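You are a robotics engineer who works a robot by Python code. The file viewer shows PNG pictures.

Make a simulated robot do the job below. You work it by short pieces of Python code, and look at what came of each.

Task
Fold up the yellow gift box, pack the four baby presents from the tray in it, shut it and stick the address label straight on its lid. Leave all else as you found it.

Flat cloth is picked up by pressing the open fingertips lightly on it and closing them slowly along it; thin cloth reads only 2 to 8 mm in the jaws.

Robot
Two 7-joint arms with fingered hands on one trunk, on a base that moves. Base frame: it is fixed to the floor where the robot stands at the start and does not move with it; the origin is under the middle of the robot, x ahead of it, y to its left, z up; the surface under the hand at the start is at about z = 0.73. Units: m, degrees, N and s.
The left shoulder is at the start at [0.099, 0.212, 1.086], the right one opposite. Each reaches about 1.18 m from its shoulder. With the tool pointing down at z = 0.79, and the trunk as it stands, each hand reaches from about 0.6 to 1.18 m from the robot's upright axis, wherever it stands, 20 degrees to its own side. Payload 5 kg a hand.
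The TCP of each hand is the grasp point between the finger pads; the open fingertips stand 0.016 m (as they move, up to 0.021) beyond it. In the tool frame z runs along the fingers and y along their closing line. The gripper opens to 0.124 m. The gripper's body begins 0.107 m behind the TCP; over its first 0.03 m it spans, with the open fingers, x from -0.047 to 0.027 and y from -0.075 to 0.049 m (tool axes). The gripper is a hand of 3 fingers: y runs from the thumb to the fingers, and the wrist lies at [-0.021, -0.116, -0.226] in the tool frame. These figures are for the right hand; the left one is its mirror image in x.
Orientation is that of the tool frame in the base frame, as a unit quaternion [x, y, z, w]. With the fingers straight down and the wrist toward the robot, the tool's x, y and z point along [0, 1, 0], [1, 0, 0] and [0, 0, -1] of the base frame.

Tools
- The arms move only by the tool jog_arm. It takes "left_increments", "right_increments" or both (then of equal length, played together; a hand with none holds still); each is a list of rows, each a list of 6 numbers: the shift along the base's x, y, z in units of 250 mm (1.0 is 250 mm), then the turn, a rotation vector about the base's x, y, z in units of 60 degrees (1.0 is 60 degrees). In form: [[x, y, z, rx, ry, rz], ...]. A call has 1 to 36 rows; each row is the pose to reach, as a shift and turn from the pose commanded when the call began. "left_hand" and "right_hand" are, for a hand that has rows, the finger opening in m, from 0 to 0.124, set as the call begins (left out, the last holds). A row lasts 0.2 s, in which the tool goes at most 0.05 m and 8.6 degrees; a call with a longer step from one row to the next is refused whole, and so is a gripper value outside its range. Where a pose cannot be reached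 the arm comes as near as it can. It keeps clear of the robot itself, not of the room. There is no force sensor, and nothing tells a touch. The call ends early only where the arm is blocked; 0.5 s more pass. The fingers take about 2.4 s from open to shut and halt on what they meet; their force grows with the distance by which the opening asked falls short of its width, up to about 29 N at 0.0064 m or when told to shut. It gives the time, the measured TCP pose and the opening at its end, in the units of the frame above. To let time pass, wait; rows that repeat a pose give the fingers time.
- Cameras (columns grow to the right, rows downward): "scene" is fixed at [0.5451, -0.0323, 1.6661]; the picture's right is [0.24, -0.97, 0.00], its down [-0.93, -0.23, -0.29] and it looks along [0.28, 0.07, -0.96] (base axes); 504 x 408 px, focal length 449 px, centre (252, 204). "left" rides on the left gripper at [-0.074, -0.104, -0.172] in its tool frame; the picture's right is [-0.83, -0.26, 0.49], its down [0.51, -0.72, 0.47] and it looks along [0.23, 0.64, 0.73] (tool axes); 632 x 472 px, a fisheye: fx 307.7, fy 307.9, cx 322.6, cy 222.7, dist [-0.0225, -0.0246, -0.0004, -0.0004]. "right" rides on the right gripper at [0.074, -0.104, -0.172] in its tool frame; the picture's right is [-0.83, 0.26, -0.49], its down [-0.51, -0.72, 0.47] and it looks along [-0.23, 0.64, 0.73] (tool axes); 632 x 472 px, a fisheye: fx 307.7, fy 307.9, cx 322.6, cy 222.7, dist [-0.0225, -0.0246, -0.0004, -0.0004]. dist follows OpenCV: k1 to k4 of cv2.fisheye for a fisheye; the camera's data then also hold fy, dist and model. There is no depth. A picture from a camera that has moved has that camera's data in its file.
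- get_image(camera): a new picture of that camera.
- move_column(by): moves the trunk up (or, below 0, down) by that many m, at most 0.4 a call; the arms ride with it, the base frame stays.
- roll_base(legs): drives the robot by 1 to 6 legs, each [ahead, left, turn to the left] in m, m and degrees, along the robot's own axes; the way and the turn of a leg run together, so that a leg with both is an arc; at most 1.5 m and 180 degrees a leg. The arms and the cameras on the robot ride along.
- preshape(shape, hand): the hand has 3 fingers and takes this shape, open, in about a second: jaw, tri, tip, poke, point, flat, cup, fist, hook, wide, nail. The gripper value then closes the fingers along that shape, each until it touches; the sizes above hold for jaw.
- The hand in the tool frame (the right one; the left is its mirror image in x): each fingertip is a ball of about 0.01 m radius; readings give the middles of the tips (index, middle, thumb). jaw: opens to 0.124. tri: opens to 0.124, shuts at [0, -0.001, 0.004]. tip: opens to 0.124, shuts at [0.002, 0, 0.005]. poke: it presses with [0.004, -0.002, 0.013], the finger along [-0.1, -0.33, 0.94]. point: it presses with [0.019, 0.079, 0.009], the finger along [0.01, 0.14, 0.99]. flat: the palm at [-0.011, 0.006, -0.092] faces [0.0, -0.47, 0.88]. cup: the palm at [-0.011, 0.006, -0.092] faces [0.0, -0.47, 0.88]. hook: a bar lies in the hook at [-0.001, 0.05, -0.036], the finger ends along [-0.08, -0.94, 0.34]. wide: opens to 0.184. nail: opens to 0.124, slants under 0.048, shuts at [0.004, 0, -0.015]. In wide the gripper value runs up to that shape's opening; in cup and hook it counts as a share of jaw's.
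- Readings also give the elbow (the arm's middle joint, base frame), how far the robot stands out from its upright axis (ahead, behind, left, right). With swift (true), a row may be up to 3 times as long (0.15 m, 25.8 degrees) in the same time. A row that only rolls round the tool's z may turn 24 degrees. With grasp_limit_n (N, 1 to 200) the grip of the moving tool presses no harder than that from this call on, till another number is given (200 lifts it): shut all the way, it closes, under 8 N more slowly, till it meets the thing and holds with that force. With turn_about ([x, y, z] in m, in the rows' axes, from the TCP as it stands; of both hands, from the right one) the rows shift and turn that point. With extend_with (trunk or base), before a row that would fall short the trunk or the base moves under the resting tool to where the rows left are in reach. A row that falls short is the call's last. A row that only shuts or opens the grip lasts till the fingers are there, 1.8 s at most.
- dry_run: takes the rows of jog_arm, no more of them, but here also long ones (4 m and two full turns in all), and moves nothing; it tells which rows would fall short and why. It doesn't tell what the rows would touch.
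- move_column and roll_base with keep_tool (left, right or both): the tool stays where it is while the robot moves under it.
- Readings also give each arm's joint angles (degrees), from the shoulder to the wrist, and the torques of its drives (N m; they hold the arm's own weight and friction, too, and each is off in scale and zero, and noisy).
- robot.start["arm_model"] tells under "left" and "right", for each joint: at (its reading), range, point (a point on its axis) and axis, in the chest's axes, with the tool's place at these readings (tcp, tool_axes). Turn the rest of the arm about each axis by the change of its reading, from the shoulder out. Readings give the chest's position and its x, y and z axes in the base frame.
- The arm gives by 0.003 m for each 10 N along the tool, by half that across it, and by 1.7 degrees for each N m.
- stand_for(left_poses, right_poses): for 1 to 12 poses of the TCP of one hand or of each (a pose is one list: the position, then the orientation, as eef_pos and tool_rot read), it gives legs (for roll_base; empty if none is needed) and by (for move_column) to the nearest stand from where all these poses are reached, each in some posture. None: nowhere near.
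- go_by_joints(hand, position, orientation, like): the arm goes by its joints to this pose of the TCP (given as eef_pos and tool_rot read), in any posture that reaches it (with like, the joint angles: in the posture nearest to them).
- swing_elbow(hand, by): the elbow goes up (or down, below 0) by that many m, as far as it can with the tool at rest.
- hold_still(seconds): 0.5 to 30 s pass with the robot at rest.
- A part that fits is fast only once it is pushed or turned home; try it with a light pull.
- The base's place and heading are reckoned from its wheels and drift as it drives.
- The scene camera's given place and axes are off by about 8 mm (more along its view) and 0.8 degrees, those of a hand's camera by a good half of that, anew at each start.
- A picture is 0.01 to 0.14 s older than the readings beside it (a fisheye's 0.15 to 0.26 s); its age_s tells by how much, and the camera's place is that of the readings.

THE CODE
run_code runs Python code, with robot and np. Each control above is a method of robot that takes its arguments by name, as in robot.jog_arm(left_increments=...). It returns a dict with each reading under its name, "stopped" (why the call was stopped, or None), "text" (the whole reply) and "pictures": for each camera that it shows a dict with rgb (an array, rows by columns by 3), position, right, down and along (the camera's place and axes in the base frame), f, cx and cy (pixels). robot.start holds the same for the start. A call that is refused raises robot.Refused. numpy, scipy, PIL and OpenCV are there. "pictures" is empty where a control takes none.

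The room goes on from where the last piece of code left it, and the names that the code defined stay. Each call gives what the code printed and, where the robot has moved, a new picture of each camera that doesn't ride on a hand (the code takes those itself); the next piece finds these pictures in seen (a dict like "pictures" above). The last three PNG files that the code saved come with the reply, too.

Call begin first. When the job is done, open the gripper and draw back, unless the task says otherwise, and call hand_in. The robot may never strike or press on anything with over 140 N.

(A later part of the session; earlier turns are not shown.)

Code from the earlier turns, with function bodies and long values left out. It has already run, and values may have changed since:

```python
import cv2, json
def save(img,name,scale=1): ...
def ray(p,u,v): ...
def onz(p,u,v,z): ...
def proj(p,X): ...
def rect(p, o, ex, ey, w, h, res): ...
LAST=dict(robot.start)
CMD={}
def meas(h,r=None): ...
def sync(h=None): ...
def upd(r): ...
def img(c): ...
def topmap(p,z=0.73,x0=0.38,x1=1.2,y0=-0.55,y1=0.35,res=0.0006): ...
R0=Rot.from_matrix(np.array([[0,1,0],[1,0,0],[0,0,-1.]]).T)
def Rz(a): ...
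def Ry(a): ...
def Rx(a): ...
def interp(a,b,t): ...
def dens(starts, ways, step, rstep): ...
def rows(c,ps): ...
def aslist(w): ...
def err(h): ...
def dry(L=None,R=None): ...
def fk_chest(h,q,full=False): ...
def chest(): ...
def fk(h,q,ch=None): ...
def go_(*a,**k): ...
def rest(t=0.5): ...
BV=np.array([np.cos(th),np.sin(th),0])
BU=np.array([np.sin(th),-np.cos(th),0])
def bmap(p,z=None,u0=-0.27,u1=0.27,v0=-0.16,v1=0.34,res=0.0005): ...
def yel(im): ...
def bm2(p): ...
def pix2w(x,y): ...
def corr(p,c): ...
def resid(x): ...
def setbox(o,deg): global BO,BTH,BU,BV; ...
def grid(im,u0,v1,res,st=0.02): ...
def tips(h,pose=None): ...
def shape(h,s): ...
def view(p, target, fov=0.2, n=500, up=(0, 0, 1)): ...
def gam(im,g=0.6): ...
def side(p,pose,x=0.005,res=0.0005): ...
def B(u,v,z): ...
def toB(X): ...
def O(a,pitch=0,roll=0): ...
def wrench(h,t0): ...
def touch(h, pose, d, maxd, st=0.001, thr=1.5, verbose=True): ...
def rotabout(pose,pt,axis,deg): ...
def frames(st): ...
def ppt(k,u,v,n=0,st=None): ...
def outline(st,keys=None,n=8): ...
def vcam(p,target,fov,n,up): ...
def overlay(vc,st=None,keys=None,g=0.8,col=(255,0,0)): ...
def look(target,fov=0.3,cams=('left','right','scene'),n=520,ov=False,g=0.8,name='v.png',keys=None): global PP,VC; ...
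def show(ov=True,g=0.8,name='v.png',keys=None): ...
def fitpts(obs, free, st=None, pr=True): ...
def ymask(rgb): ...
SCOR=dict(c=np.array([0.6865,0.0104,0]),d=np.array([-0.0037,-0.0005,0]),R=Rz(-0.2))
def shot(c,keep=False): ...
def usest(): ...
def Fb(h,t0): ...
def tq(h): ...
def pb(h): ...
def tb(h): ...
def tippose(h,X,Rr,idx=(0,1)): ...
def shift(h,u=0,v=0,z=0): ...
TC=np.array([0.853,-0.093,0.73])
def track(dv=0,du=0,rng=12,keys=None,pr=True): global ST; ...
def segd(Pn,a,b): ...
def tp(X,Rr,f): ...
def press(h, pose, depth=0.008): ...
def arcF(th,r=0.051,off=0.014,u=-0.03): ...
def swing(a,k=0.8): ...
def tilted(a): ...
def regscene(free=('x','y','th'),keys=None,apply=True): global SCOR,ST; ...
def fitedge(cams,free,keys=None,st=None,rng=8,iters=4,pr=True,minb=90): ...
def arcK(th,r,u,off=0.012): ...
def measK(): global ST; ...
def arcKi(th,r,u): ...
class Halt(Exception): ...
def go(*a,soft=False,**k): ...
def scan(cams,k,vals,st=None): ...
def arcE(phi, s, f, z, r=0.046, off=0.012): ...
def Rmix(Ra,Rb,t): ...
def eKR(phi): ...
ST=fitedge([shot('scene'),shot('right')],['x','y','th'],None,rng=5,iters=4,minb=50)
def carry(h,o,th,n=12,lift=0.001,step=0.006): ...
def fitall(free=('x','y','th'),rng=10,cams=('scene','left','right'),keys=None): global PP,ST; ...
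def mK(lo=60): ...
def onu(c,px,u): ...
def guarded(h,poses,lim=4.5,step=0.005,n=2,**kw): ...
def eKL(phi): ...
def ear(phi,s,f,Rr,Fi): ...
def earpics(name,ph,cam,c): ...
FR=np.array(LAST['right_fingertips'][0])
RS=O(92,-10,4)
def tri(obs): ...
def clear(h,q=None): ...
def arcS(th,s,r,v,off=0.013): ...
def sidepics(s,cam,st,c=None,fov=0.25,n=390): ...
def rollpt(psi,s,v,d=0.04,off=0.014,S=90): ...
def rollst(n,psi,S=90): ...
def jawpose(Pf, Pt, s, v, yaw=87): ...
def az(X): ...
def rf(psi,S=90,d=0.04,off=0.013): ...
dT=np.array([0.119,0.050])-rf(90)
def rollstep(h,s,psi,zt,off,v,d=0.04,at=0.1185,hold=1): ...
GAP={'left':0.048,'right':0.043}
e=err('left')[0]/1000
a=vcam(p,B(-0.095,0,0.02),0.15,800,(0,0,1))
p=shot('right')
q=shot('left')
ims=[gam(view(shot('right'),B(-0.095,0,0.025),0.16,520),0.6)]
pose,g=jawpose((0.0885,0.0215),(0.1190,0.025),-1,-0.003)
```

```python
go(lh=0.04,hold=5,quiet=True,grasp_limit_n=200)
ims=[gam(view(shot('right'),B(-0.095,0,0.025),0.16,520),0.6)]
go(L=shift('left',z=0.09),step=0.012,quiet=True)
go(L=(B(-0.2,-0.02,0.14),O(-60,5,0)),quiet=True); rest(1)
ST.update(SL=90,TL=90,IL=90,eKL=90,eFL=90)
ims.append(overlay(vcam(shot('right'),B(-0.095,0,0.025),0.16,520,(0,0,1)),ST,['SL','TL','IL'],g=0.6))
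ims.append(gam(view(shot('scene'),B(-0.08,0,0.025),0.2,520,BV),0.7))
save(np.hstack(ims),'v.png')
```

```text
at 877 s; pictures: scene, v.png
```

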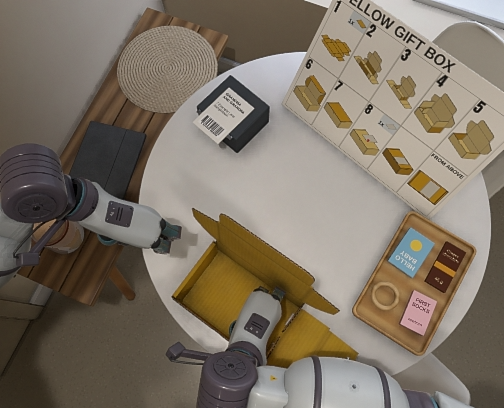

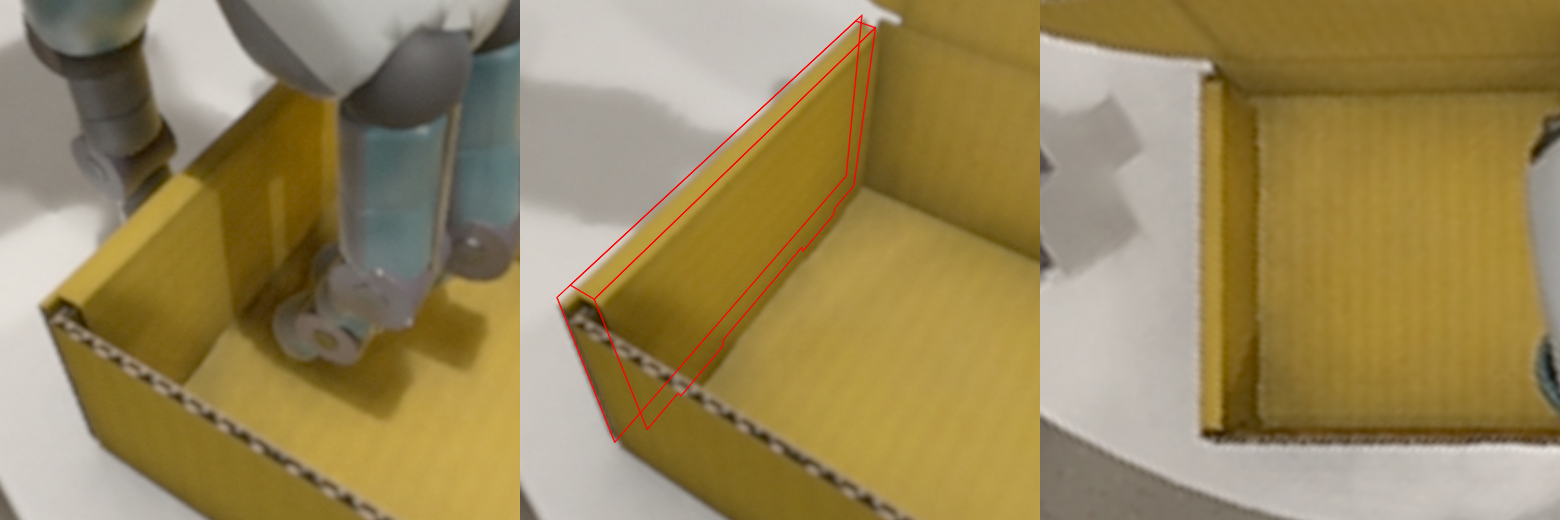

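```python
go(L=(B(-0.13,-0.0,0.12),O(0,15,0)))
pr_=shot('right'); pl=shot('left'); ps=shot('scene')
def basemap(p,u0,u1,v0=-0.08,v1=0.08,res=0.00025,z=0.0015,g=0.6):
    im=gam(rect(p,B(u0,v1,z),BU,-BV,u1-u0+1e-9,v1-v0+1e-9,res),g).copy()
    for u in np.arange(np.ceil(u0*100)/100,u1,0.01):
        x=int((u-u0)/res); cv2.line(im,(x,0),(x,14),(255,0,0),1); cv2.putText(im,'%d'%round(abs(u)*1000),(x-12,26),0,0.35,(255,0,0),1)
    for s in (-1,1):
        for f in (-1,1):
            cv2.rectangle(im,(int((s*0.099-u0)/res),int((v1-f*0.021)/res)),(int((s*0.104-u0)/res),int((v1-f*0.049)/res)),(0,0,255),1)
    return im
save(np.hstack([basemap(p,-0.13,-0.05) for p in (pr_,pl,ps)]+[basemap(ps,0.05,0.13)]),'v.png')
```

```text
l pos [0.6523 0.1337 0.8502] err [-0.2 -1.4  0.2] [ 0.  -0.3 -0.1] gap 0.0403 q [  70   36  -38  124   47 -104   33] elb [0.4  0.49 0.88]
at 880 s; pictures: scene, v.png
```

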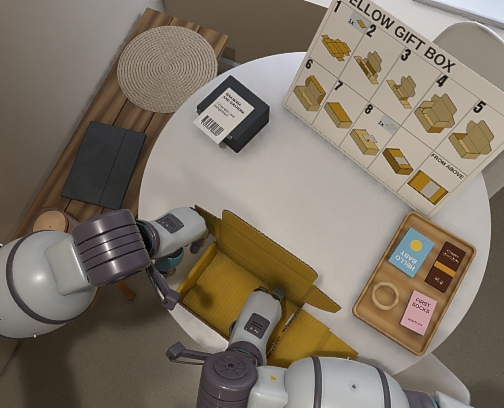

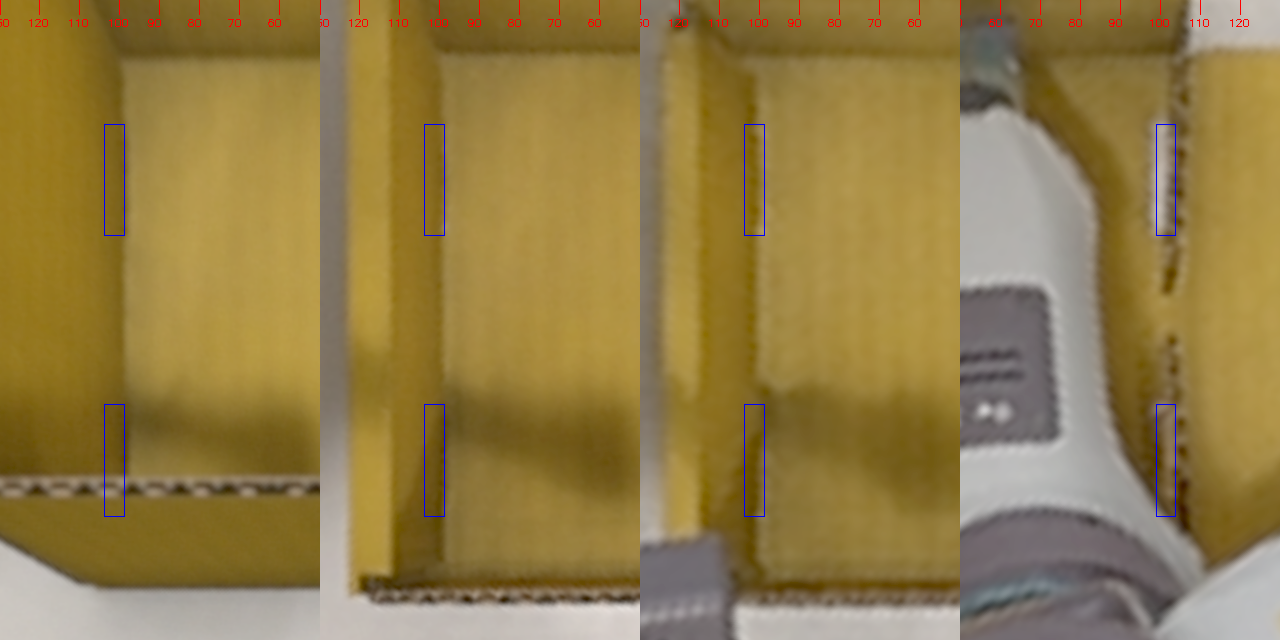

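```python
go(R=shift('right',z=0.017),step=0.005,quiet=True)
go(rh=0.02,hold=4,quiet=True)
go(R=[shift('right',z=0.08,v=-0.004),(B(0.12,0.0,0.125),O(35,0,0)),(B(0.28,0.10,0.17),O(55,0,0))],step=0.02)
go(L=[(B(-0.10,-0.03,0.125),O(-5,5,0)),(B(0.0,-0.069,0.11),O(0,0,0))],lh=0.04)
go(L=(B(0.0,-0.068,0.036),O(0,0)),step=0.012,quiet=True)
go(lh=0.0,grasp_limit_n=18,hold=4); print(tb('left'))
o0=np.array([ST['x'],ST['y']]); 
carry('left',(0.626,0.075),-37,n=10); print(clear('left'))
carry('left',(0.662,0.119),-52,n=10); print(clear('left'))
look(B(0.0,0.0,0.03),[0.5,0.5,0.6],ov=True)
```

```text
NOTE ['right hand out of reach, approached as far as the arm can: row 9 (row 9: joint 4 at its end (1 is at the shoulder); short by 0.006 m and 2.0 degrees)']
STOPPED None
right err [-22.647  215.7929 -53.7   ] [ -0.0553  -0.1021 -31.9655]
r pos [ 0.5697 -0.0668  0.8463] err [0. 0. 0.] [0. 0. 0.] gap 0.02 q [100  50 -86 144  35 -94  89] elb [ 0.44 -0.53  1.06]
Traceback (most recent call last):
  File "code96", line 4, in <module>
    go(R=[shift('right',z=0.08,v=-0.004),(B(0.12,0.0,0.125),O(35,0,0)),(B(0.28,0.10,0.17),O(55,0,0))],step=0.02)
    ~~^^^^^^^^^^^^^^^^^^^^^^^^^^^^^^^^^^^^^^^^^^^^^^^^^^^^^^^^^^^^^^^^^^^^^^^^^^^^^^^^^^^^^^^^^^^^^^^^^^^^^^^^^^
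  File "code48", line 6, in go
    if not ok and not soft: raise Halt('move stopped')
                            ^^^^^^^^^^^^^^^^^^^^^^^^^^
Halt: move stopped
at 885 s; pictures: scene
```

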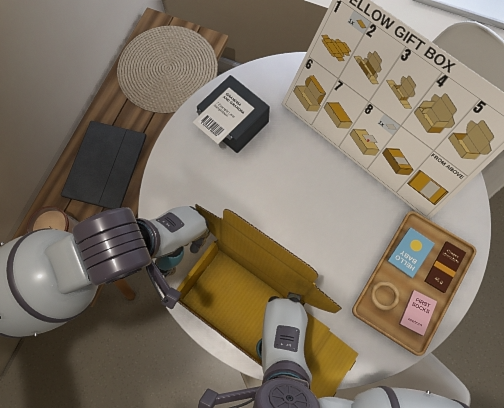

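```python
W=[(B(0.13,0.0,0.12),O(60,8,0)),(B(0.22,0.02,0.14),O(80,8,0)),(B(0.29,0.10,0.17),O(80,5,0))]
print(dry(R=W)); go(R=W,step=0.02)
go(L=[(B(-0.10,-0.03,0.125),O(-5,5,0)),(B(0.0,-0.069,0.11),O(-5,4,0))],lh=0.04)
go(L=(B(0.0,-0.068,0.036),O(0,0)),step=0.012,quiet=True)
go(lh=0.0,grasp_limit_n=18,hold=4); print(tb('left'))
carry('left',(0.626,0.075),-37,n=10); print(clear('left'))
look(B(0.0,0.0,0.03),[0.5,0.5,0.6],ov=True)
```

```text
every row is in reach
right fingertips at the last pose, as now bent (base frame): [[0.591, -0.274, 0.893], [0.612, -0.286, 0.893], [0.576, -0.312, 0.899]]
r pos [ 0.5879 -0.2934  0.8989] err [-0.7 -1.5 -1.1] [0.1 0.1 0.1] gap 0.02 q [107  84 -81 128  95 -56 -18] elb [ 0.21 -0.66  1.16]
l pos [0.5412 0.0393 0.8389] err [ 1.2 -0.9 -1.1] [-0.2 -0.1 -0. ] gap 0.0403 q [  62   31  -47  141   31 -103   41] elb [0.36 0.46 0.83]
l pos [0.5405 0.0396 0.7646] err [-0.4 -0.3 -1.4] [ 0.  -0.3  0. ] gap 0.0001 q [ 54  34 -51 139  16 -92  44] elb [0.3  0.48 0.81]
[[  7.5 -62.1  29.7]
 [-14.8 -61.1  30.3]
 [ -0.2 -80.6  30.3]]
l pos [0.5717 0.1161 0.7644] err [ 0.   0.2 -1.6] [-0.2 -0.2 -0. ] gap 0.0001 q [ 55  49 -45 136  37 -74  27] elb [0.28 0.58 0.88]
('wall', 0.088)
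at 900 s; pictures: scene, v.png
```

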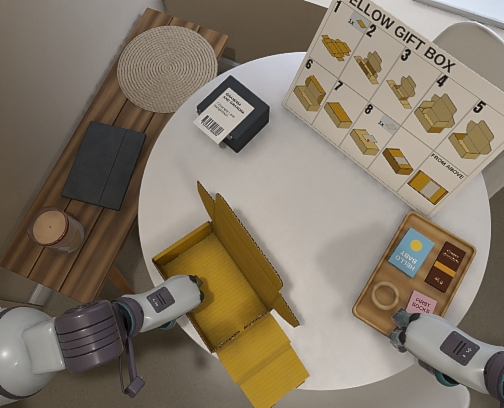

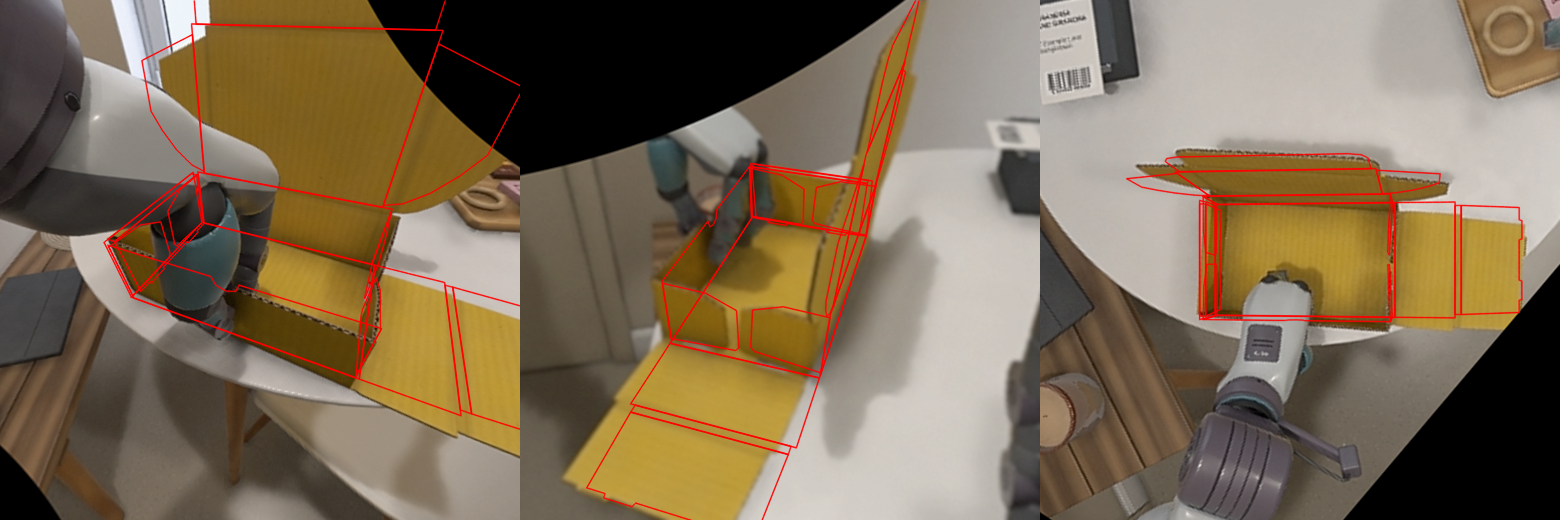

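```python
carry('left',(0.661,0.120),-48.5,n=10); print(clear('left'))
go(lh=0.04,hold=4,quiet=True)
go(L=shift('left',z=0.09),step=0.015)
ST.update(th=-52,x=0.661,y=0.116); usest()
fitall(cams=('scene',),rng=10,keys=['SR','IR','F','SL'])
go(L=(B(0.0,-0.10,0.17),O(5,0,0))); print(clear('left'),clear('right'))
r=upd(robot.roll_base(legs=[[-0.15,0,0],[0,0.05,-12]])); sync(); print(LAST['robot x, y, heading'],r['stopped'],pb('left'),pb('right'),clear('left'),clear('right'))
```

```text
l pos [0.6173 0.169  0.7643] err [ 1.4 -1.9 -1.7] [-0.1 -0.3 -0. ] gap 0.0001 q [ 58  55 -43 128  55 -64   8] elb [0.28 0.61 0.93]
NEAR left ('wall', 0.039)
('wall', 0.039)
l pos [0.6173 0.1706 0.8548] err [ 1.4 -0.3 -1.2] [-0.1 -0.3 -0. ] gap 0.0404 q [ 66  56 -39 132  62 -72  10] elb [0.31 0.62 0.96]
NEAR left ('wall', 0.029)
{'x': 0.6575, 'y': 0.119, 'th': -53.4069} n 120 mad 0.11
l pos [0.5992 0.2003 0.8977] err [ 1.3  1.  -2.3] [-0.1 -0.3 -0.1] gap 0.0408 q [ 67  62 -36 135  69 -72  10] elb [0.29 0.65 0.99]
NEAR left ('wall', 0.014)
('wall', 0.014) ('chair', 0.166)
[-0.1019, 0.0728, -12.1] None [ 142.3 -114.1  170. ] [520.  201.3 169.4] ('wall', 0.035) ('chair', 0.114)
at 912 s; pictures: scene
```

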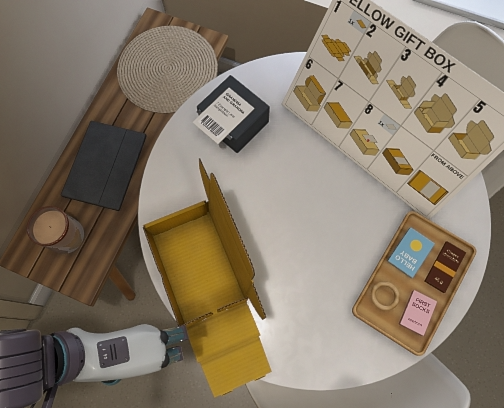

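```python
r=upd(robot.swing_elbow(hand='left',by=-0.08)); print(LAST['left_elbow'],clear('left'))
go(L=(B(-0.03,-0.03,0.16),O(0,0,0)),lh=0.02)
go(R=([0.45,-0.12,0.95],Rz(60)*Ry(-30)*R0)); rest(); p1=shot('right')
go(R=([0.42,-0.05,1.02],Rz(50)*Ry(-30)*R0)); rest(); p2=shot('right')
save(np.hstack([p1['rgb'],p2['rgb']]),'v.png',1.3)
```

```text
[0.2618, 0.5928, 0.9255] ('wall', 0.064)
l pos [0.6635 0.1625 0.8891] err [-0.2  1.5 -0.9] [-0.3  0.1  0. ] gap 0.0209 q [ 69  47 -26 109  66 -80  -5] elb [0.32 0.54 0.93]
r pos [ 0.4495 -0.1211  0.9508] err [-0.5 -1.1  0.8] [-0.3  0.2  0. ] gap 0.0201 q [100  68 -78 128 107 -25 -31] elb [ 0.04 -0.62  1.11]
r pos [ 0.4199 -0.0512  1.0212] err [-0.1 -1.2  1.2] [0.1 0.  0.1] gap 0.0201 q [105  64 -75 141  60 -32  27] elb [ 0.07 -0.61  1.12]
at 920 s; pictures: scene, v.png
```

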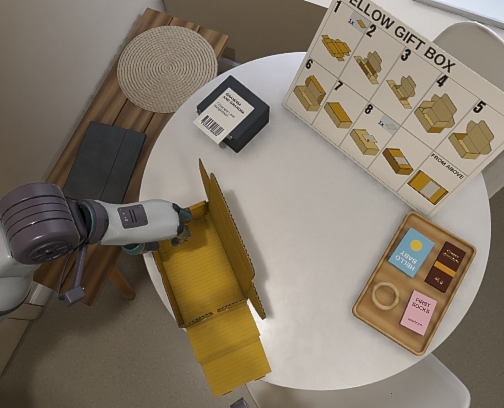

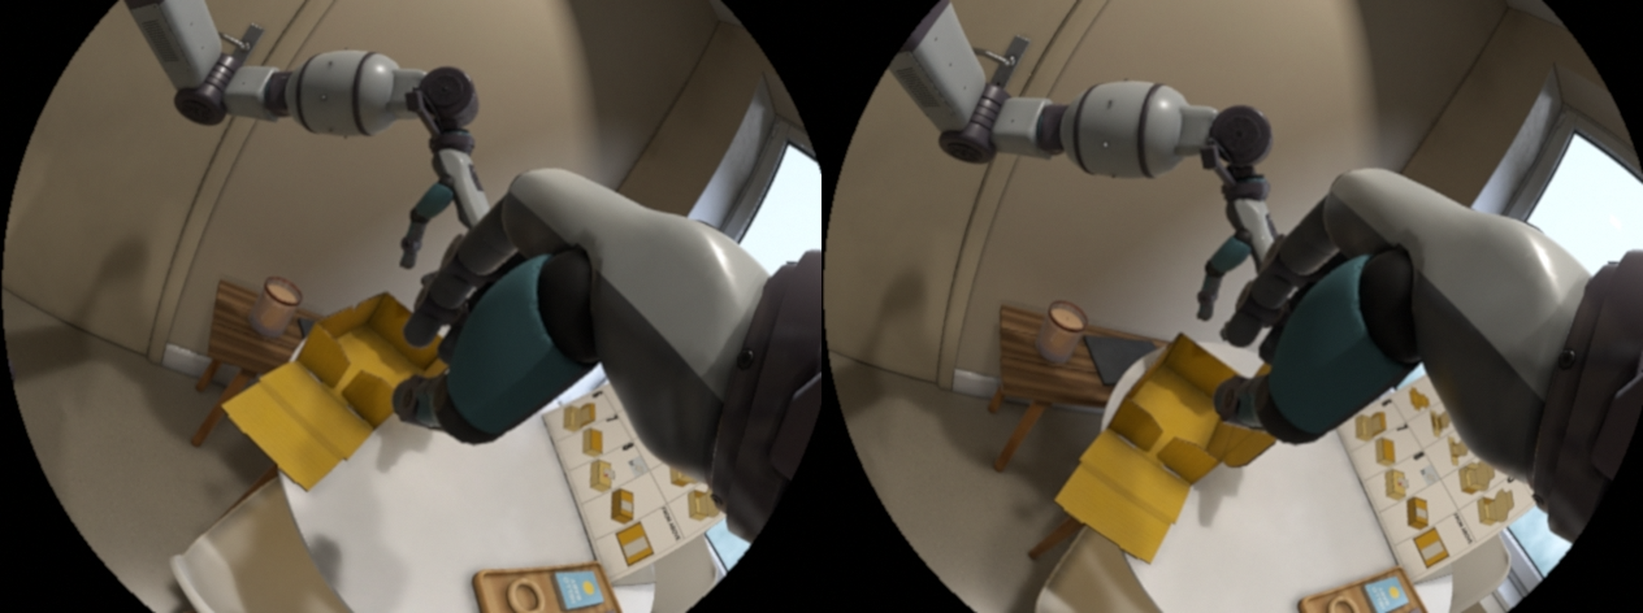

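```python
n=np.array([0.163,0.987,0])
for c,px in [(p1,(247/1.3,46/1.3)),(p2,(1010/1.3-632,61/1.3))]:
    d=ray(c,*px); print('handle root on wall',c['position']+d*((np.array([0.4259,0.7863,0])-c['position'])@n)/(d@n))
go(R=(B(0.22,0.0,0.17),O(70,5,0))); rest()
pl,pr_,ps=shot('left'),shot('right'),shot('scene')
ky=['SR','IR','F','SL','TL']
a=fitedge([pr_],['x','y','th'],ky,rng=10,iters=6,minb=50); b=fitedge([pl],['x','y','th'],ky,rng=10,iters=6,minb=50); c=fitedge([ps],['x','y','th'],ky,rng=8,iters=6,minb=50)
ST=fitedge([pl,pr_],['x','y','th'],ky,st=a,rng=5,iters=4,minb=50); usest()
look(B(0.05,0.0,0.03),[0.4,0.4,0.5],ov=True)
```

```text
handle root on wall [0.3587 0.7974 1.0238]
handle root on wall [0.357  0.7977 1.0185]
r pos [ 0.4825 -0.0117  0.901 ] err [1.6 0.4 1. ] [ 0.1  0.2 -0.2] gap 0.0201 q [108  36 -82 127  54 -81  62] elb [ 0.27 -0.48  1.09]
{'x': 0.6506, 'y': 0.114, 'th': -53.6419} n 101 mad 0.24
{'x': 0.6533, 'y': 0.1163, 'th': -53.463} n 128 mad 0.39
{'x': 0.6573, 'y': 0.1191, 'th': -53.2844} n 85 mad 0.14
{'x': 0.6532, 'y': 0.1158, 'th': -53.644} n 237 mad 0.47
at 922 s; pictures: scene, v.png
```

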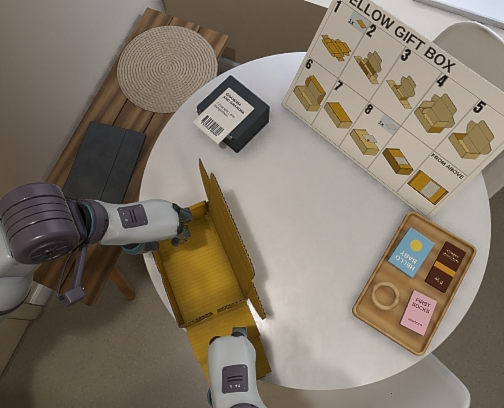

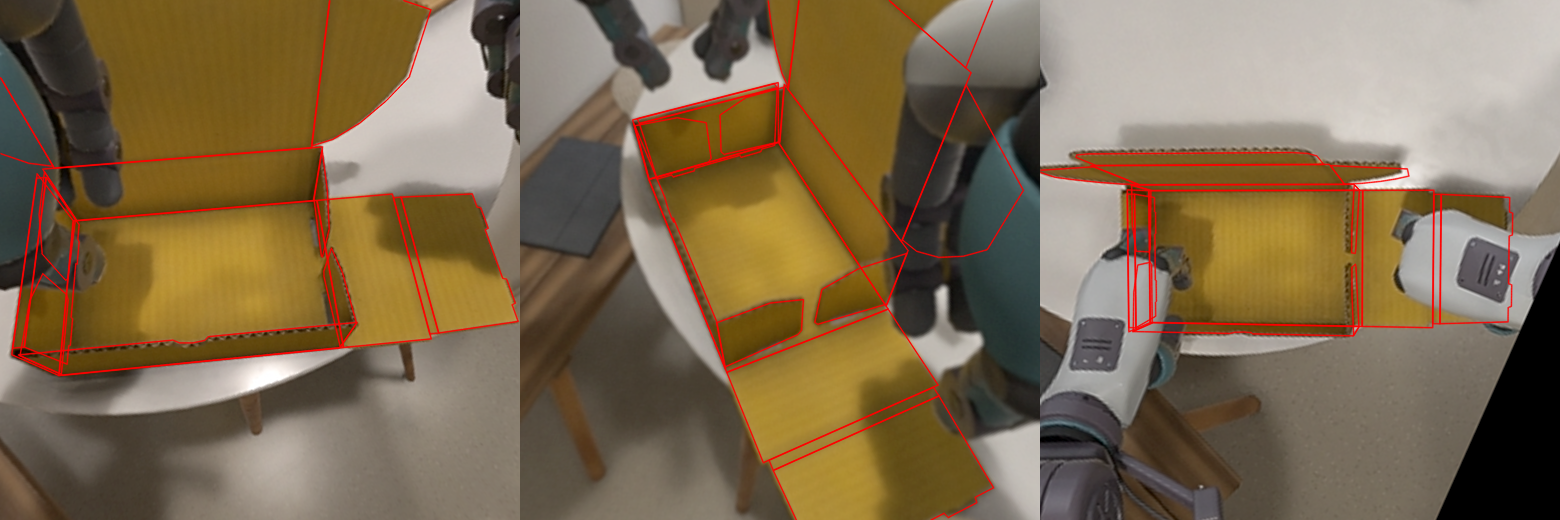

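```python
def setscene(ss,sh):
    global SCOR
    Q=Rz(sh['th']-ss['th']); a=np.array([ss['x'],ss['y'],0]); b=np.array([sh['x'],sh['y'],0])
    c2=b+Q.apply(SCOR['c']+SCOR['d']-a); SCOR=dict(c=SCOR['c'],d=c2-SCOR['c'],R=Q*SCOR['R']); print(SCOR['d'])
ST.update(x=0.652,y=0.115,th=-53.6); setscene(c,ST); usest()
import inspect
_clear=clear
def clear(h,q=None):
    k=_clear(h,q); f=fk(h,q if q is not None else LAST[h+'_joint angles']); J=f[2]
    Pn=np.r_[np.linspace(J[1],J[3],6),np.linspace(J[3],J[5],7)[1:]]
    d=round(float((segd(Pn,(0.35,0.735,1.02),(0.21,0.76,1.02))-0.095).min()),3)
    return k if k[1]<d else ('handle',d)
go(L=[(B(-0.042,-0.015,0.11),O(-3,0,0))],quiet=True)
go(L=[(B(-0.042,-0.007,0.06),O(-3,0,0)),(B(-0.042,-0.007,0.028),O(-3,0,0))],step=0.01,quiet=True)
go(lh=0.042,hold=6,quiet=True)
tl=press('left',(B(-0.042,-0.007,0.0195),O(-3,0,0)),0.013); print(clear('left'))
go(R=(B(0.30,-0.03,0.12),O(72,-10,0)),quiet=True)
shape('right','point'); FR=np.array(LAST['right_fingertips'][0]); print(toB(TC))
RS=O(72,-24,0)
W=[tp(B(0.27,-0.035,0.08),RS,FR),tp(B(0.285,-0.04,0.02),RS,FR),tp(B(0.27,-0.038,-0.033),RS,FR),tp(B(0.24,-0.033,-0.033),RS,FR)]
print(dry(R=W))
go(R=W[:1],step=0.02); print(clear('right'))
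go(R=W[1:2],step=0.015); print(clear('right'))
```

```text
[-0.0053 -0.0032  0.    ]
press left [-0.9 -0.4 22.8] lag [ 1.6 -0.2 11.9] tips [[-34.1, 23.9, 13.7], [-56.9, 26.0, 13.4], [-44.5, -38.7, 14.0]]
('table', 0.104)
NOTE ['right hand out of reach, approached as far as the arm can: row 4 (row 4: joint 4 at its end (1 is at the shoulder); short by 0.007 m and 1.0 degrees)']
STOPPED None
right err [6.8707 0.0789 4.5   ] [-0.3251  1.0678  0.1396]
Traceback (most recent call last):
  File "code101", line 18, in <module>
    go(R=(B(0.30,-0.03,0.12),O(72,-10,0)),quiet=True)
    ~~^^^^^^^^^^^^^^^^^^^^^^^^^^^^^^^^^^^^^^^^^^^^^^^
  File "code48", line 6, in go
    if not ok and not soft: raise Halt('move stopped')
                            ^^^^^^^^^^^^^^^^^^^^^^^^^^
Halt: move stopped
at 932 s; pictures: scene
```

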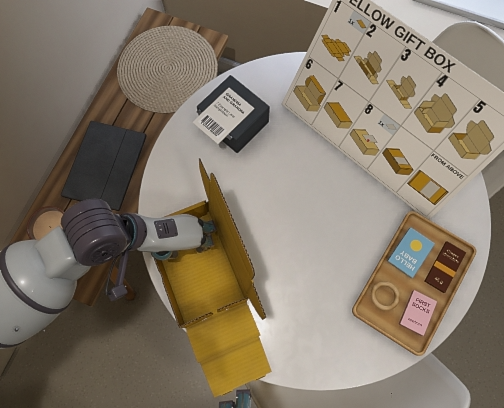

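```python
go(R=(B(0.29,-0.03,0.075),O(72,-8,0)),step=0.015)
shape('right','point'); FR=np.array(LAST['right_fingertips'][0]); print(toB(TC),tb('right'))
RS=O(72,-24,0)
W=[tp(B(0.25,-0.03,0.05),O(72,-12,0),FR),tp(B(0.275,-0.04,0.015),O(72,-18,0),FR),tp(B(0.272,-0.04,-0.033),RS,FR),tp(B(0.24,-0.033,-0.033),RS,FR)]
print(dry(R=W))
go(R=W[:2],step=0.012); print(clear('right'))
```

```text
r pos [ 0.4011 -0.0318  0.8025] err [ 0.3  1.1 -2.5] [ 0.1 -0.1  0. ] gap 0.0201 q [ 95  46 -90 141  21 -73  70] elb [ 0.18 -0.53  1.01]
[-0.0384  0.2867  0.    ] [[202.7 -24.9  89.6]
 [310.2 -24.2 135. ]
 [235.1 -40.6 109.1]]
every row is in reach
right fingertips at the last pose, as now bent (base frame): [[0.44, 0.0, 0.695], [0.344, -0.067, 0.712], [0.4, -0.007, 0.704]]
r pos [ 0.3376 -0.0586  0.7124] err [ 0.   1.3 -2.7] [ 0.1 -0.1 -0.2] gap 0.0 q [ 77  54 -97 141 -13 -63  77] elb [ 0.06 -0.56  0.96]
('chair', 0.058)
at 938 s; pictures: scene
```

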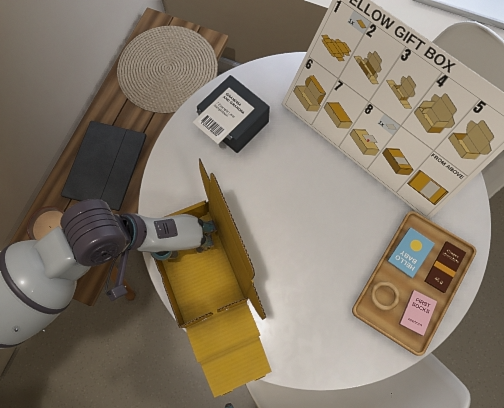

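```python
RS=O(68,-23,0)
go(R=tp(B(0.272,-0.04,-0.01),O(69,-21,0),FR),step=0.008); print(clear('right'))
go(R=tp(B(0.268,-0.04,-0.032),RS,FR),step=0.008); print(clear('right'))
if clear('right')[1]<0.02: raise Halt()
go(R=tp(B(0.24,-0.03,-0.032),RS,FR),step=0.006); print(clear('right'),tb('right')[0])
P1=[(-8,0.131,-0.029),(0,0.126,-0.028),(8,0.121,-0.027),(16,0.117,-0.026),(24,0.114,-0.025),(32,0.113,-0.025)]
ok=guarded('right',[tp(arcS(a,1,r,v),RS,FR) for a,r,v in P1])
ims=sidepics(1,'left',dict(ST,SR=34))
if ok:
    ok=guarded('right',[tp(arcS(a,1,0.113,-0.022),Rmix(RS,O(76,-22,0),(a-32)/38),FR) for a in np.linspace(32,70,7)[1:]])
    ims+=sidepics(1,'left',dict(ST,SR=67))
save(np.hstack(ims),'v.png'); print(clear('right'),Fb('left',tl))
```

```text
r pos [ 0.3398 -0.0525  0.6844] err [ 0.4  1.5 -1.6] [ 0.  -0.2 -0.4] gap 0.0 q [ 72  52 -98 138 -23 -64  82] elb [ 0.06 -0.55  0.93]
('chair', 0.051)
r pos [ 0.3429 -0.048   0.6597] err [-0.2  2.1 -1.6] [ 0.1 -0.1  0.1] gap 0.0 q [ 70  51 -98 134 -28 -63  84] elb [ 0.06 -0.54  0.92]
('chair', 0.046)
r pos [ 0.3717 -0.0397  0.6594] err [ 0.1  1.8 -1.9] [ 0.1 -0.1  0.1] gap 0.0 q [ 72  49 -97 132 -25 -63  84] elb [ 0.08 -0.53  0.91]
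('chair', 0.049) [244.1 -33.1 -39.6]
ok max err 1.7
ok max err 1.7
('chair', 0.129) [-1.1 -1.8 21.7]
at 953 s; pictures: scene, v.png
```

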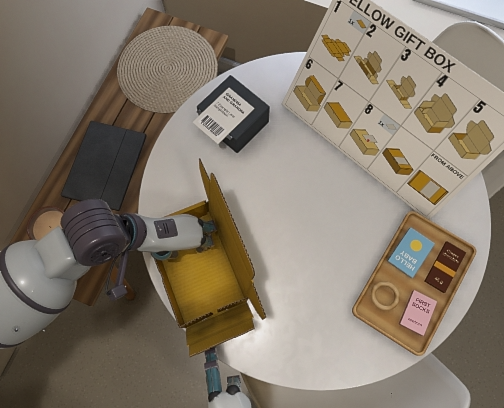

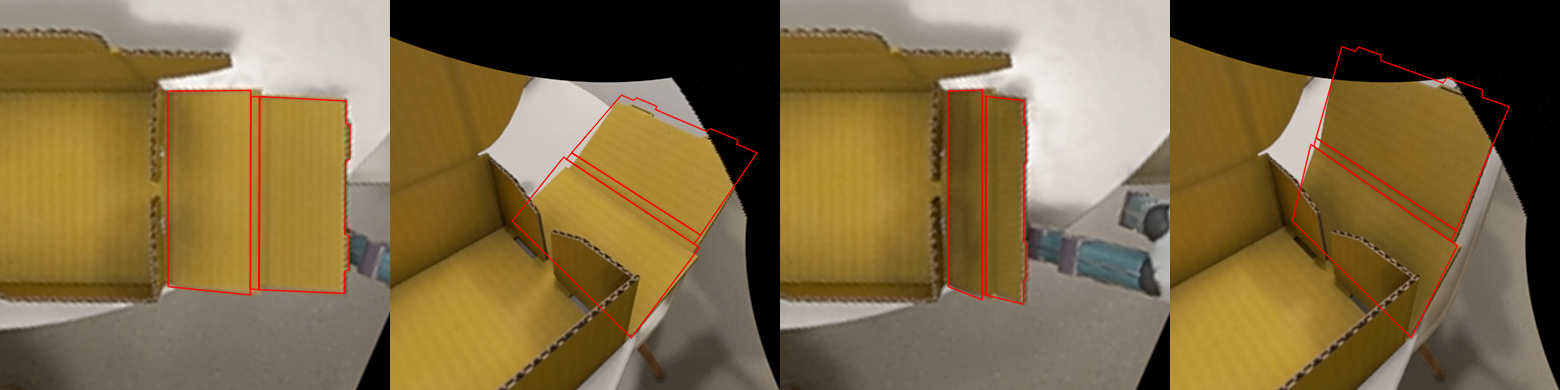

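```python
RS=O(76,-22,0); RS2=O(80,-16,0)
ok=guarded('right',[tp(arcS(a,1,0.114,-0.02),RS,FR) for a in np.linspace(70,92,5)[1:]])
if ok: ok=guarded('right',[tp(rollpt(a,1,-0.017),RS,FR) for a in np.linspace(5,45,7)[1:]])
ims=sidepics(1,'left',rollst('R',45),B(0.1,0,0.07),0.22)
if ok:
    ok=guarded('right',[tp(rollpt(a,1,-0.012,0.043),Rmix(RS,RS2,(a-45)/40),FR) for a in np.linspace(45,100,10)[1:]])
    ims+=sidepics(1,'left',rollst('R',100),B(0.09,0,0.06),0.22)
save(np.hstack(ims),'v.png'); print(clear('right'),Fb('left',tl),tb('right')[0],rf(100,90,0.043,0.014))
```

```text
ok max err 1.8
ok max err 2.1
ok max err 1.2
('chair', 0.105) [-0.4 -2.3 21.7] [ 62.5 -14.1  75.9] [0.0579 0.0808]
at 965 s; pictures: scene, v.png
```

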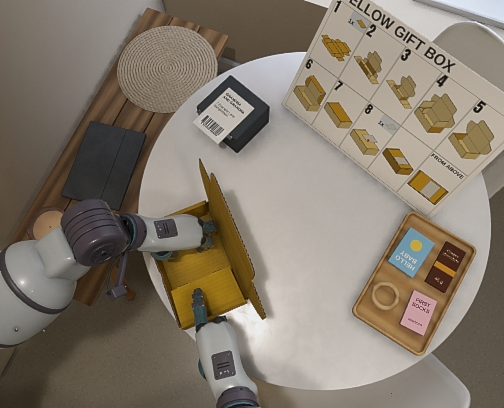

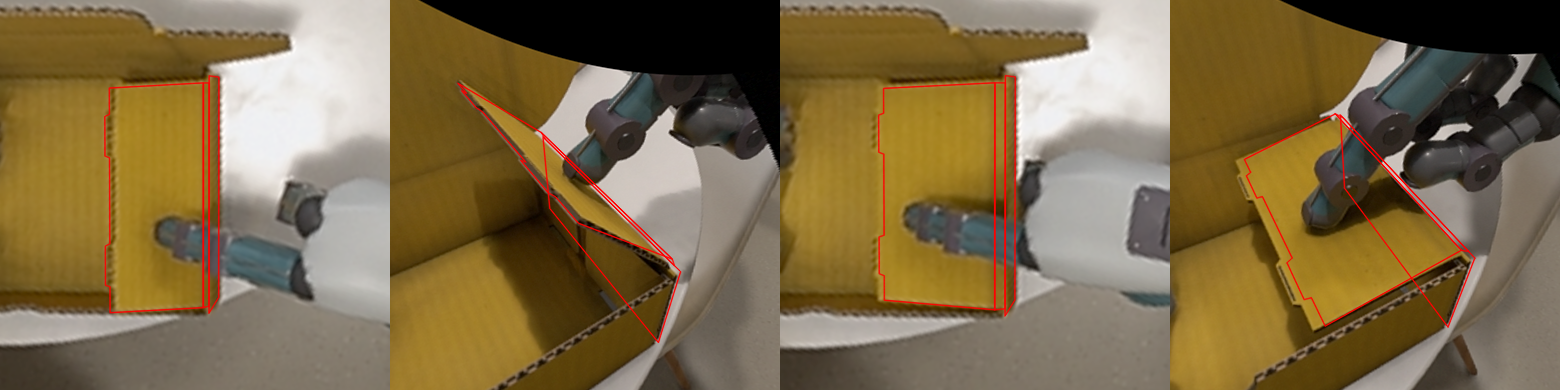

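```python
go(R=[tp(rollpt(a,1,-0.012,0.043,S=S),RS2,FR) for a,S in [(85,90),(70,88),(60,80),(50,70),(40,60),(30,50)]],step=0.008,quiet=True)
go(R=(B(0.245,-0.005,0.115),O(87,-22,0)),step=0.015)
shape('right','jaw'); go(rh=0.048,hold=6,grasp_limit_n=16); print(LAST['right_fingertips']); GAP['right']=0.048
W=[jawpose(rf(p,S),rf(p,S)+dT,1,-0.005)[0] for S,p in [(52,45),(62,52),(70,56),(78,58),(85,60),(90,63),(90,70),(90,77),(90,84),(90,90)]]
print(dry(R=W))
go(R=W[0],step=0.015); print(tb('right'),clear('right'))
ims=sidepics(1,'left',rollst('R',55,66),B(0.12,0,0.06),0.25)
ok=guarded('right',W[1:]); print(tb('right'))
ims+=sidepics(1,'left',rollst('R',90),B(0.09,0,0.06),0.22)
save(np.hstack(ims),'v.png')
```

```text
r pos [ 0.4502 -0.0244  0.8446] err [-1.6  2.  -0.4] [ 0.1  0.1 -0.2] gap 0.0 q [ 98  52 -91 137  16 -48  62] elb [ 0.15 -0.56  1.04]
r pos [ 0.4504 -0.024   0.8449] err [-1.4  2.4 -0.1] [ 0.  -0.  -0.3] gap 0.0464 q [ 98  52 -91 137  16 -48  62] elb [ 0.15 -0.56  1.04]
[[0.0092, 0.0327, 0.0041], [-0.0147, 0.0349, 0.0052], [-0.0001, -0.0349, 0.0038]]
every row is in reach
right fingertips at the last pose, as now bent (base frame): [[0.594, 0.089, 0.815], [0.607, 0.07, 0.816], [0.551, 0.051, 0.778]]
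r pos [0.495  0.0074 0.8153] err [-0.3  1.5 -2.9] [ 0.2 -0.  -0.1] gap 0.0468 q [ 85  48 -86 130  -5 -39  69] elb [ 0.14 -0.53  0.97]
[[160.4 -14.1 100.4]
 [159.3   9.9 100.6]
 [216.9  -7.9  62.5]] ('chair', 0.103)
ok max err 3.3
[[ 62.1 -14.1  87.2]
 [ 62.6   9.6  87.6]
 [120.   -8.4  49.3]]
at 984 s; pictures: scene, v.png
```

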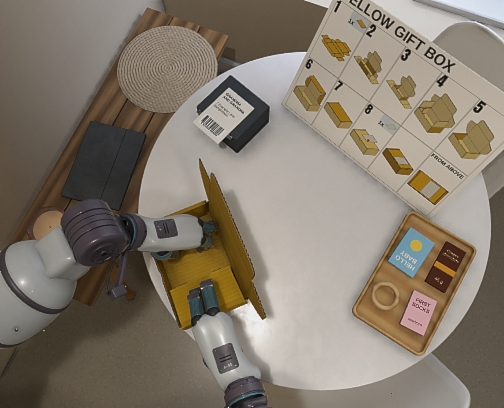

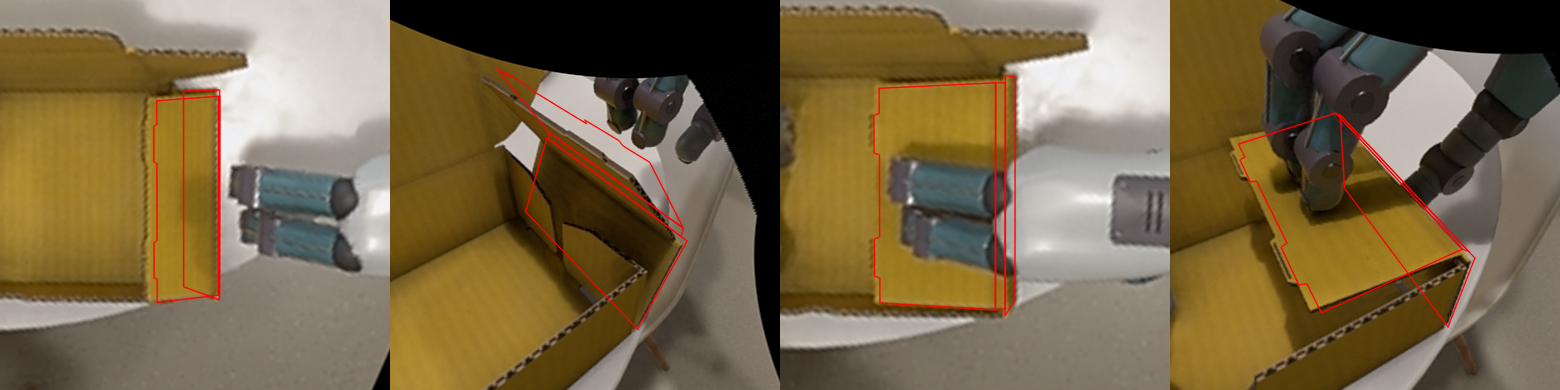

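```python
ims=[]
for seq in [[(103,0.049,0.014,0.041),(116,0.046,0.0135,0.043),(128,0.042,0.013,0.045)],[(139,0.037,0.012,0.047),(150,0.032,0.0115,0.049),(159,0.028,0.011,0.05)]]:
    for psi,zt,off,d in seq:
        if not rollstep('right',1,psi,zt,off,-0.003,d=d,at=0.1185): raise Halt()
    ims+=sidepics(1,'left',rollst('R',psi),B(0.09,0,0.04),0.2)
save(np.hstack(ims),'v.png')
```

```text
103 g 0.0480 read 0.0478 err [ 0.1  1.1 -0.9] f [57.2 77.6 58.8 77.9] t [119.7  47.9] want [59.4 78.8]
116 g 0.0440 read 0.0435 err [-1.2 -0.2  0.8] f [61.6 67.2 59.5 67.6] t [118.8  48. ] want [57.5 67. ]
128 g 0.0440 read 0.0440 err [-0.5 -0.2 -0.9] f [59.2 54.  58.4 55.1] t [118.6  43.6] want [58.2 55.6]
139 g 0.0370 read 0.0365 err [-1.   0.5 -0.2] f [64.  43.5 63.4 44.1] t [118.1  38.5] want [61.6 44.9]
150 g 0.0313 read 0.0317 err [-1.   1.3 -0.6] f [68.  35.2 69.3 34.8] t [117.7  32.2] want [66.8 35.1]
159 g 0.0251 read 0.0280 err [-1.5  0.8  0.5] f [78.3 30.7 77.1 29.5] t [116.6  30.9] want [72.9 28.5]
at 992 s; pictures: scene, v.png
```

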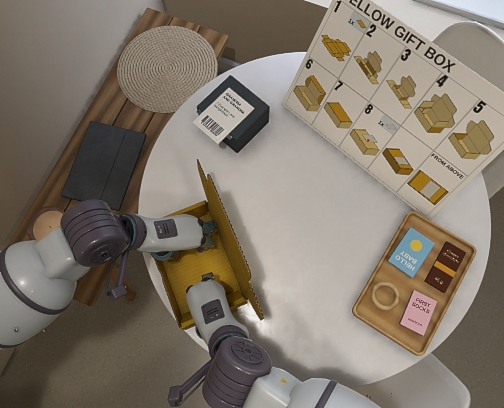

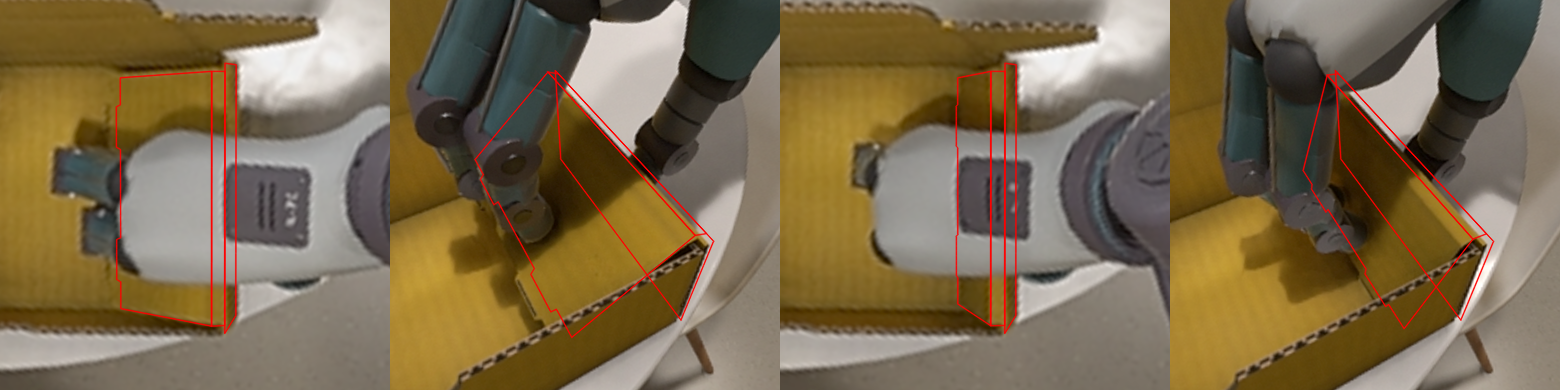

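```python
pose,g=jawpose((0.081,0.0285),(0.1195,0.0305),1,-0.003)
go(R=pose,rh=g,step=0.002,hold=2,grasp_limit_n=28); print(tb('right'))
pose,g=jawpose((0.0885,0.0285),(0.1190,0.0305),1,-0.003)
go(R=pose,rh=0.004,step=0.0015,hold=4); print(tb('right'))
save(np.hstack([gam(view(shot('left'),B(0.095,0,0.025),0.16,520),0.6),gam(view(shot('right'),B(0.095,0,0.025),0.2,520),0.6)]),'v.png')
```

```text
r pos [0.5704 0.0598 0.7638] err [ 0.7  1.7 -0.2] [ 0.3 -0.7 -0. ] gap 0.0244 q [ 111   25 -101  107   50  -53   49] elb [ 0.33 -0.41  1.09]
[[ 81.2 -10.5  30.6]
 [ 79.3  13.5  29.5]
 [116.9  -4.7  33.1]]
r pos [0.5687 0.059  0.7647] err [1.7 3.  0.7] [ 0.2 -0.7 -0.3] gap 0.0232 q [ 111   25 -101  107   51  -54   50] elb [ 0.33 -0.41  1.09]
[[ 82.1 -11.6  31.3]
 [ 81.5  11.6  30.8]
 [117.3  -5.4  34. ]]
at 995 s; pictures: scene, v.png
```

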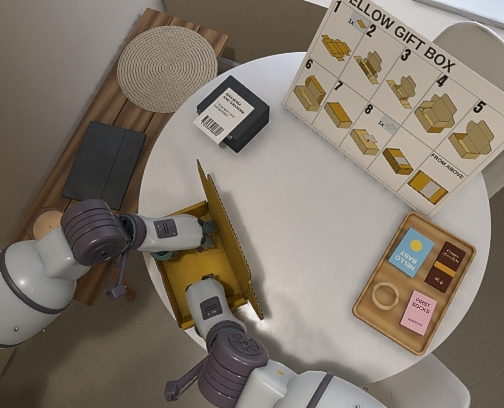

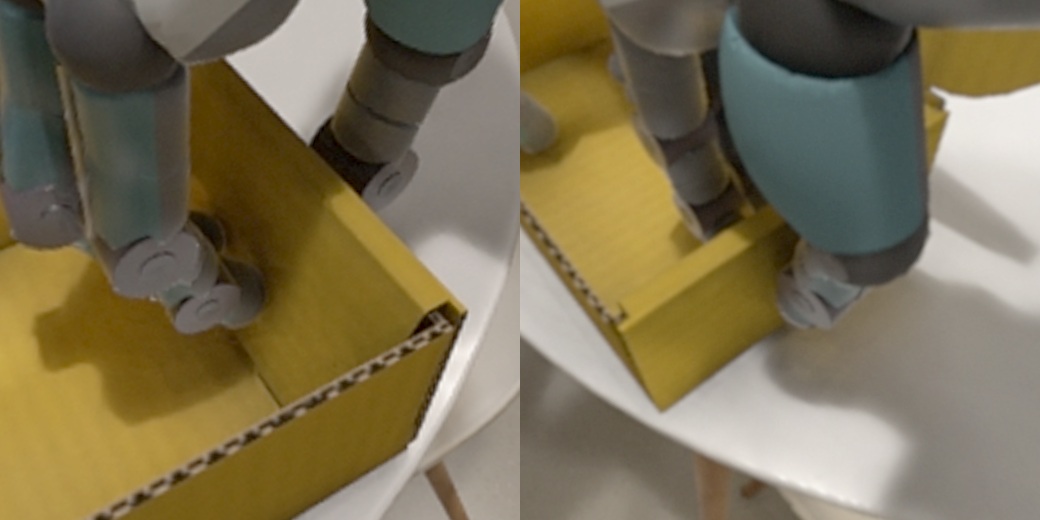

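```python
e=err('right')[0]/1000
go(R=(CMD['right'][0]+e*0.7,CMD['right'][1]),rh=0.04,hold=4,quiet=True)
ims=[gam(view(shot('left'),B(0.095,0,0.025),0.16,520),0.6)]
pose,g=jawpose((0.0635,0.0215),(0.1235,0.024),1,-0.003)
go(R=pose,step=0.003,rstep=2); print(tb('right'))
pose,g=jawpose((0.076,0.0200),(0.1190,0.024),1,-0.003)
go(R=pose,rh=g,step=0.002,hold=2); print(tb('right'))
ims.append(gam(view(shot('left'),B(0.095,0,0.025),0.16,520),0.6))
pose,g=jawpose((0.0885,0.0205),(0.1190,0.025),1,-0.003)
go(R=pose,rh=0.004,step=0.0015,hold=4); print(tb('right'))
ims.append(gam(view(shot('left'),B(0.095,0,0.025),0.16,520),0.6))
save(np.hstack(ims),'v.png')
```

```text
r pos [0.576 0.064 0.756] err [ 0.9  2.  -1.2] [-0.1 -0.1 -0.4] gap 0.041 q [ 111   24 -101  106   50  -52   50] elb [ 0.33 -0.41  1.09]
[[ 62.3 -10.9  20.1]
 [ 61.4  13.8  19.1]
 [122.8  -6.   23.8]]
r pos [0.5718 0.0617 0.7546] err [-0.3  1.9 -1.9] [ 0.2 -0.1 -0.4] gap 0.0332 q [ 112   24 -102  104   53  -54   48] elb [ 0.33 -0.4   1.09]
[[ 71.6 -12.6  18.8]
 [ 69.6  13.4  18.5]
 [118.2  -5.9  23.4]]
r pos [0.5648 0.0569 0.7539] err [-2.5  0.7 -3.3] [ 0.2 -0.1 -0.5] gap 0.0136 q [ 112   23 -102  104   57  -56   47] elb [ 0.34 -0.4   1.1 ]
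[[ 92.3 -12.3  18.9]
 [ 91.3  10.9  19.1]
 [116.3  -5.5  24.1]]
at 1001 s; pictures: scene, v.png
```

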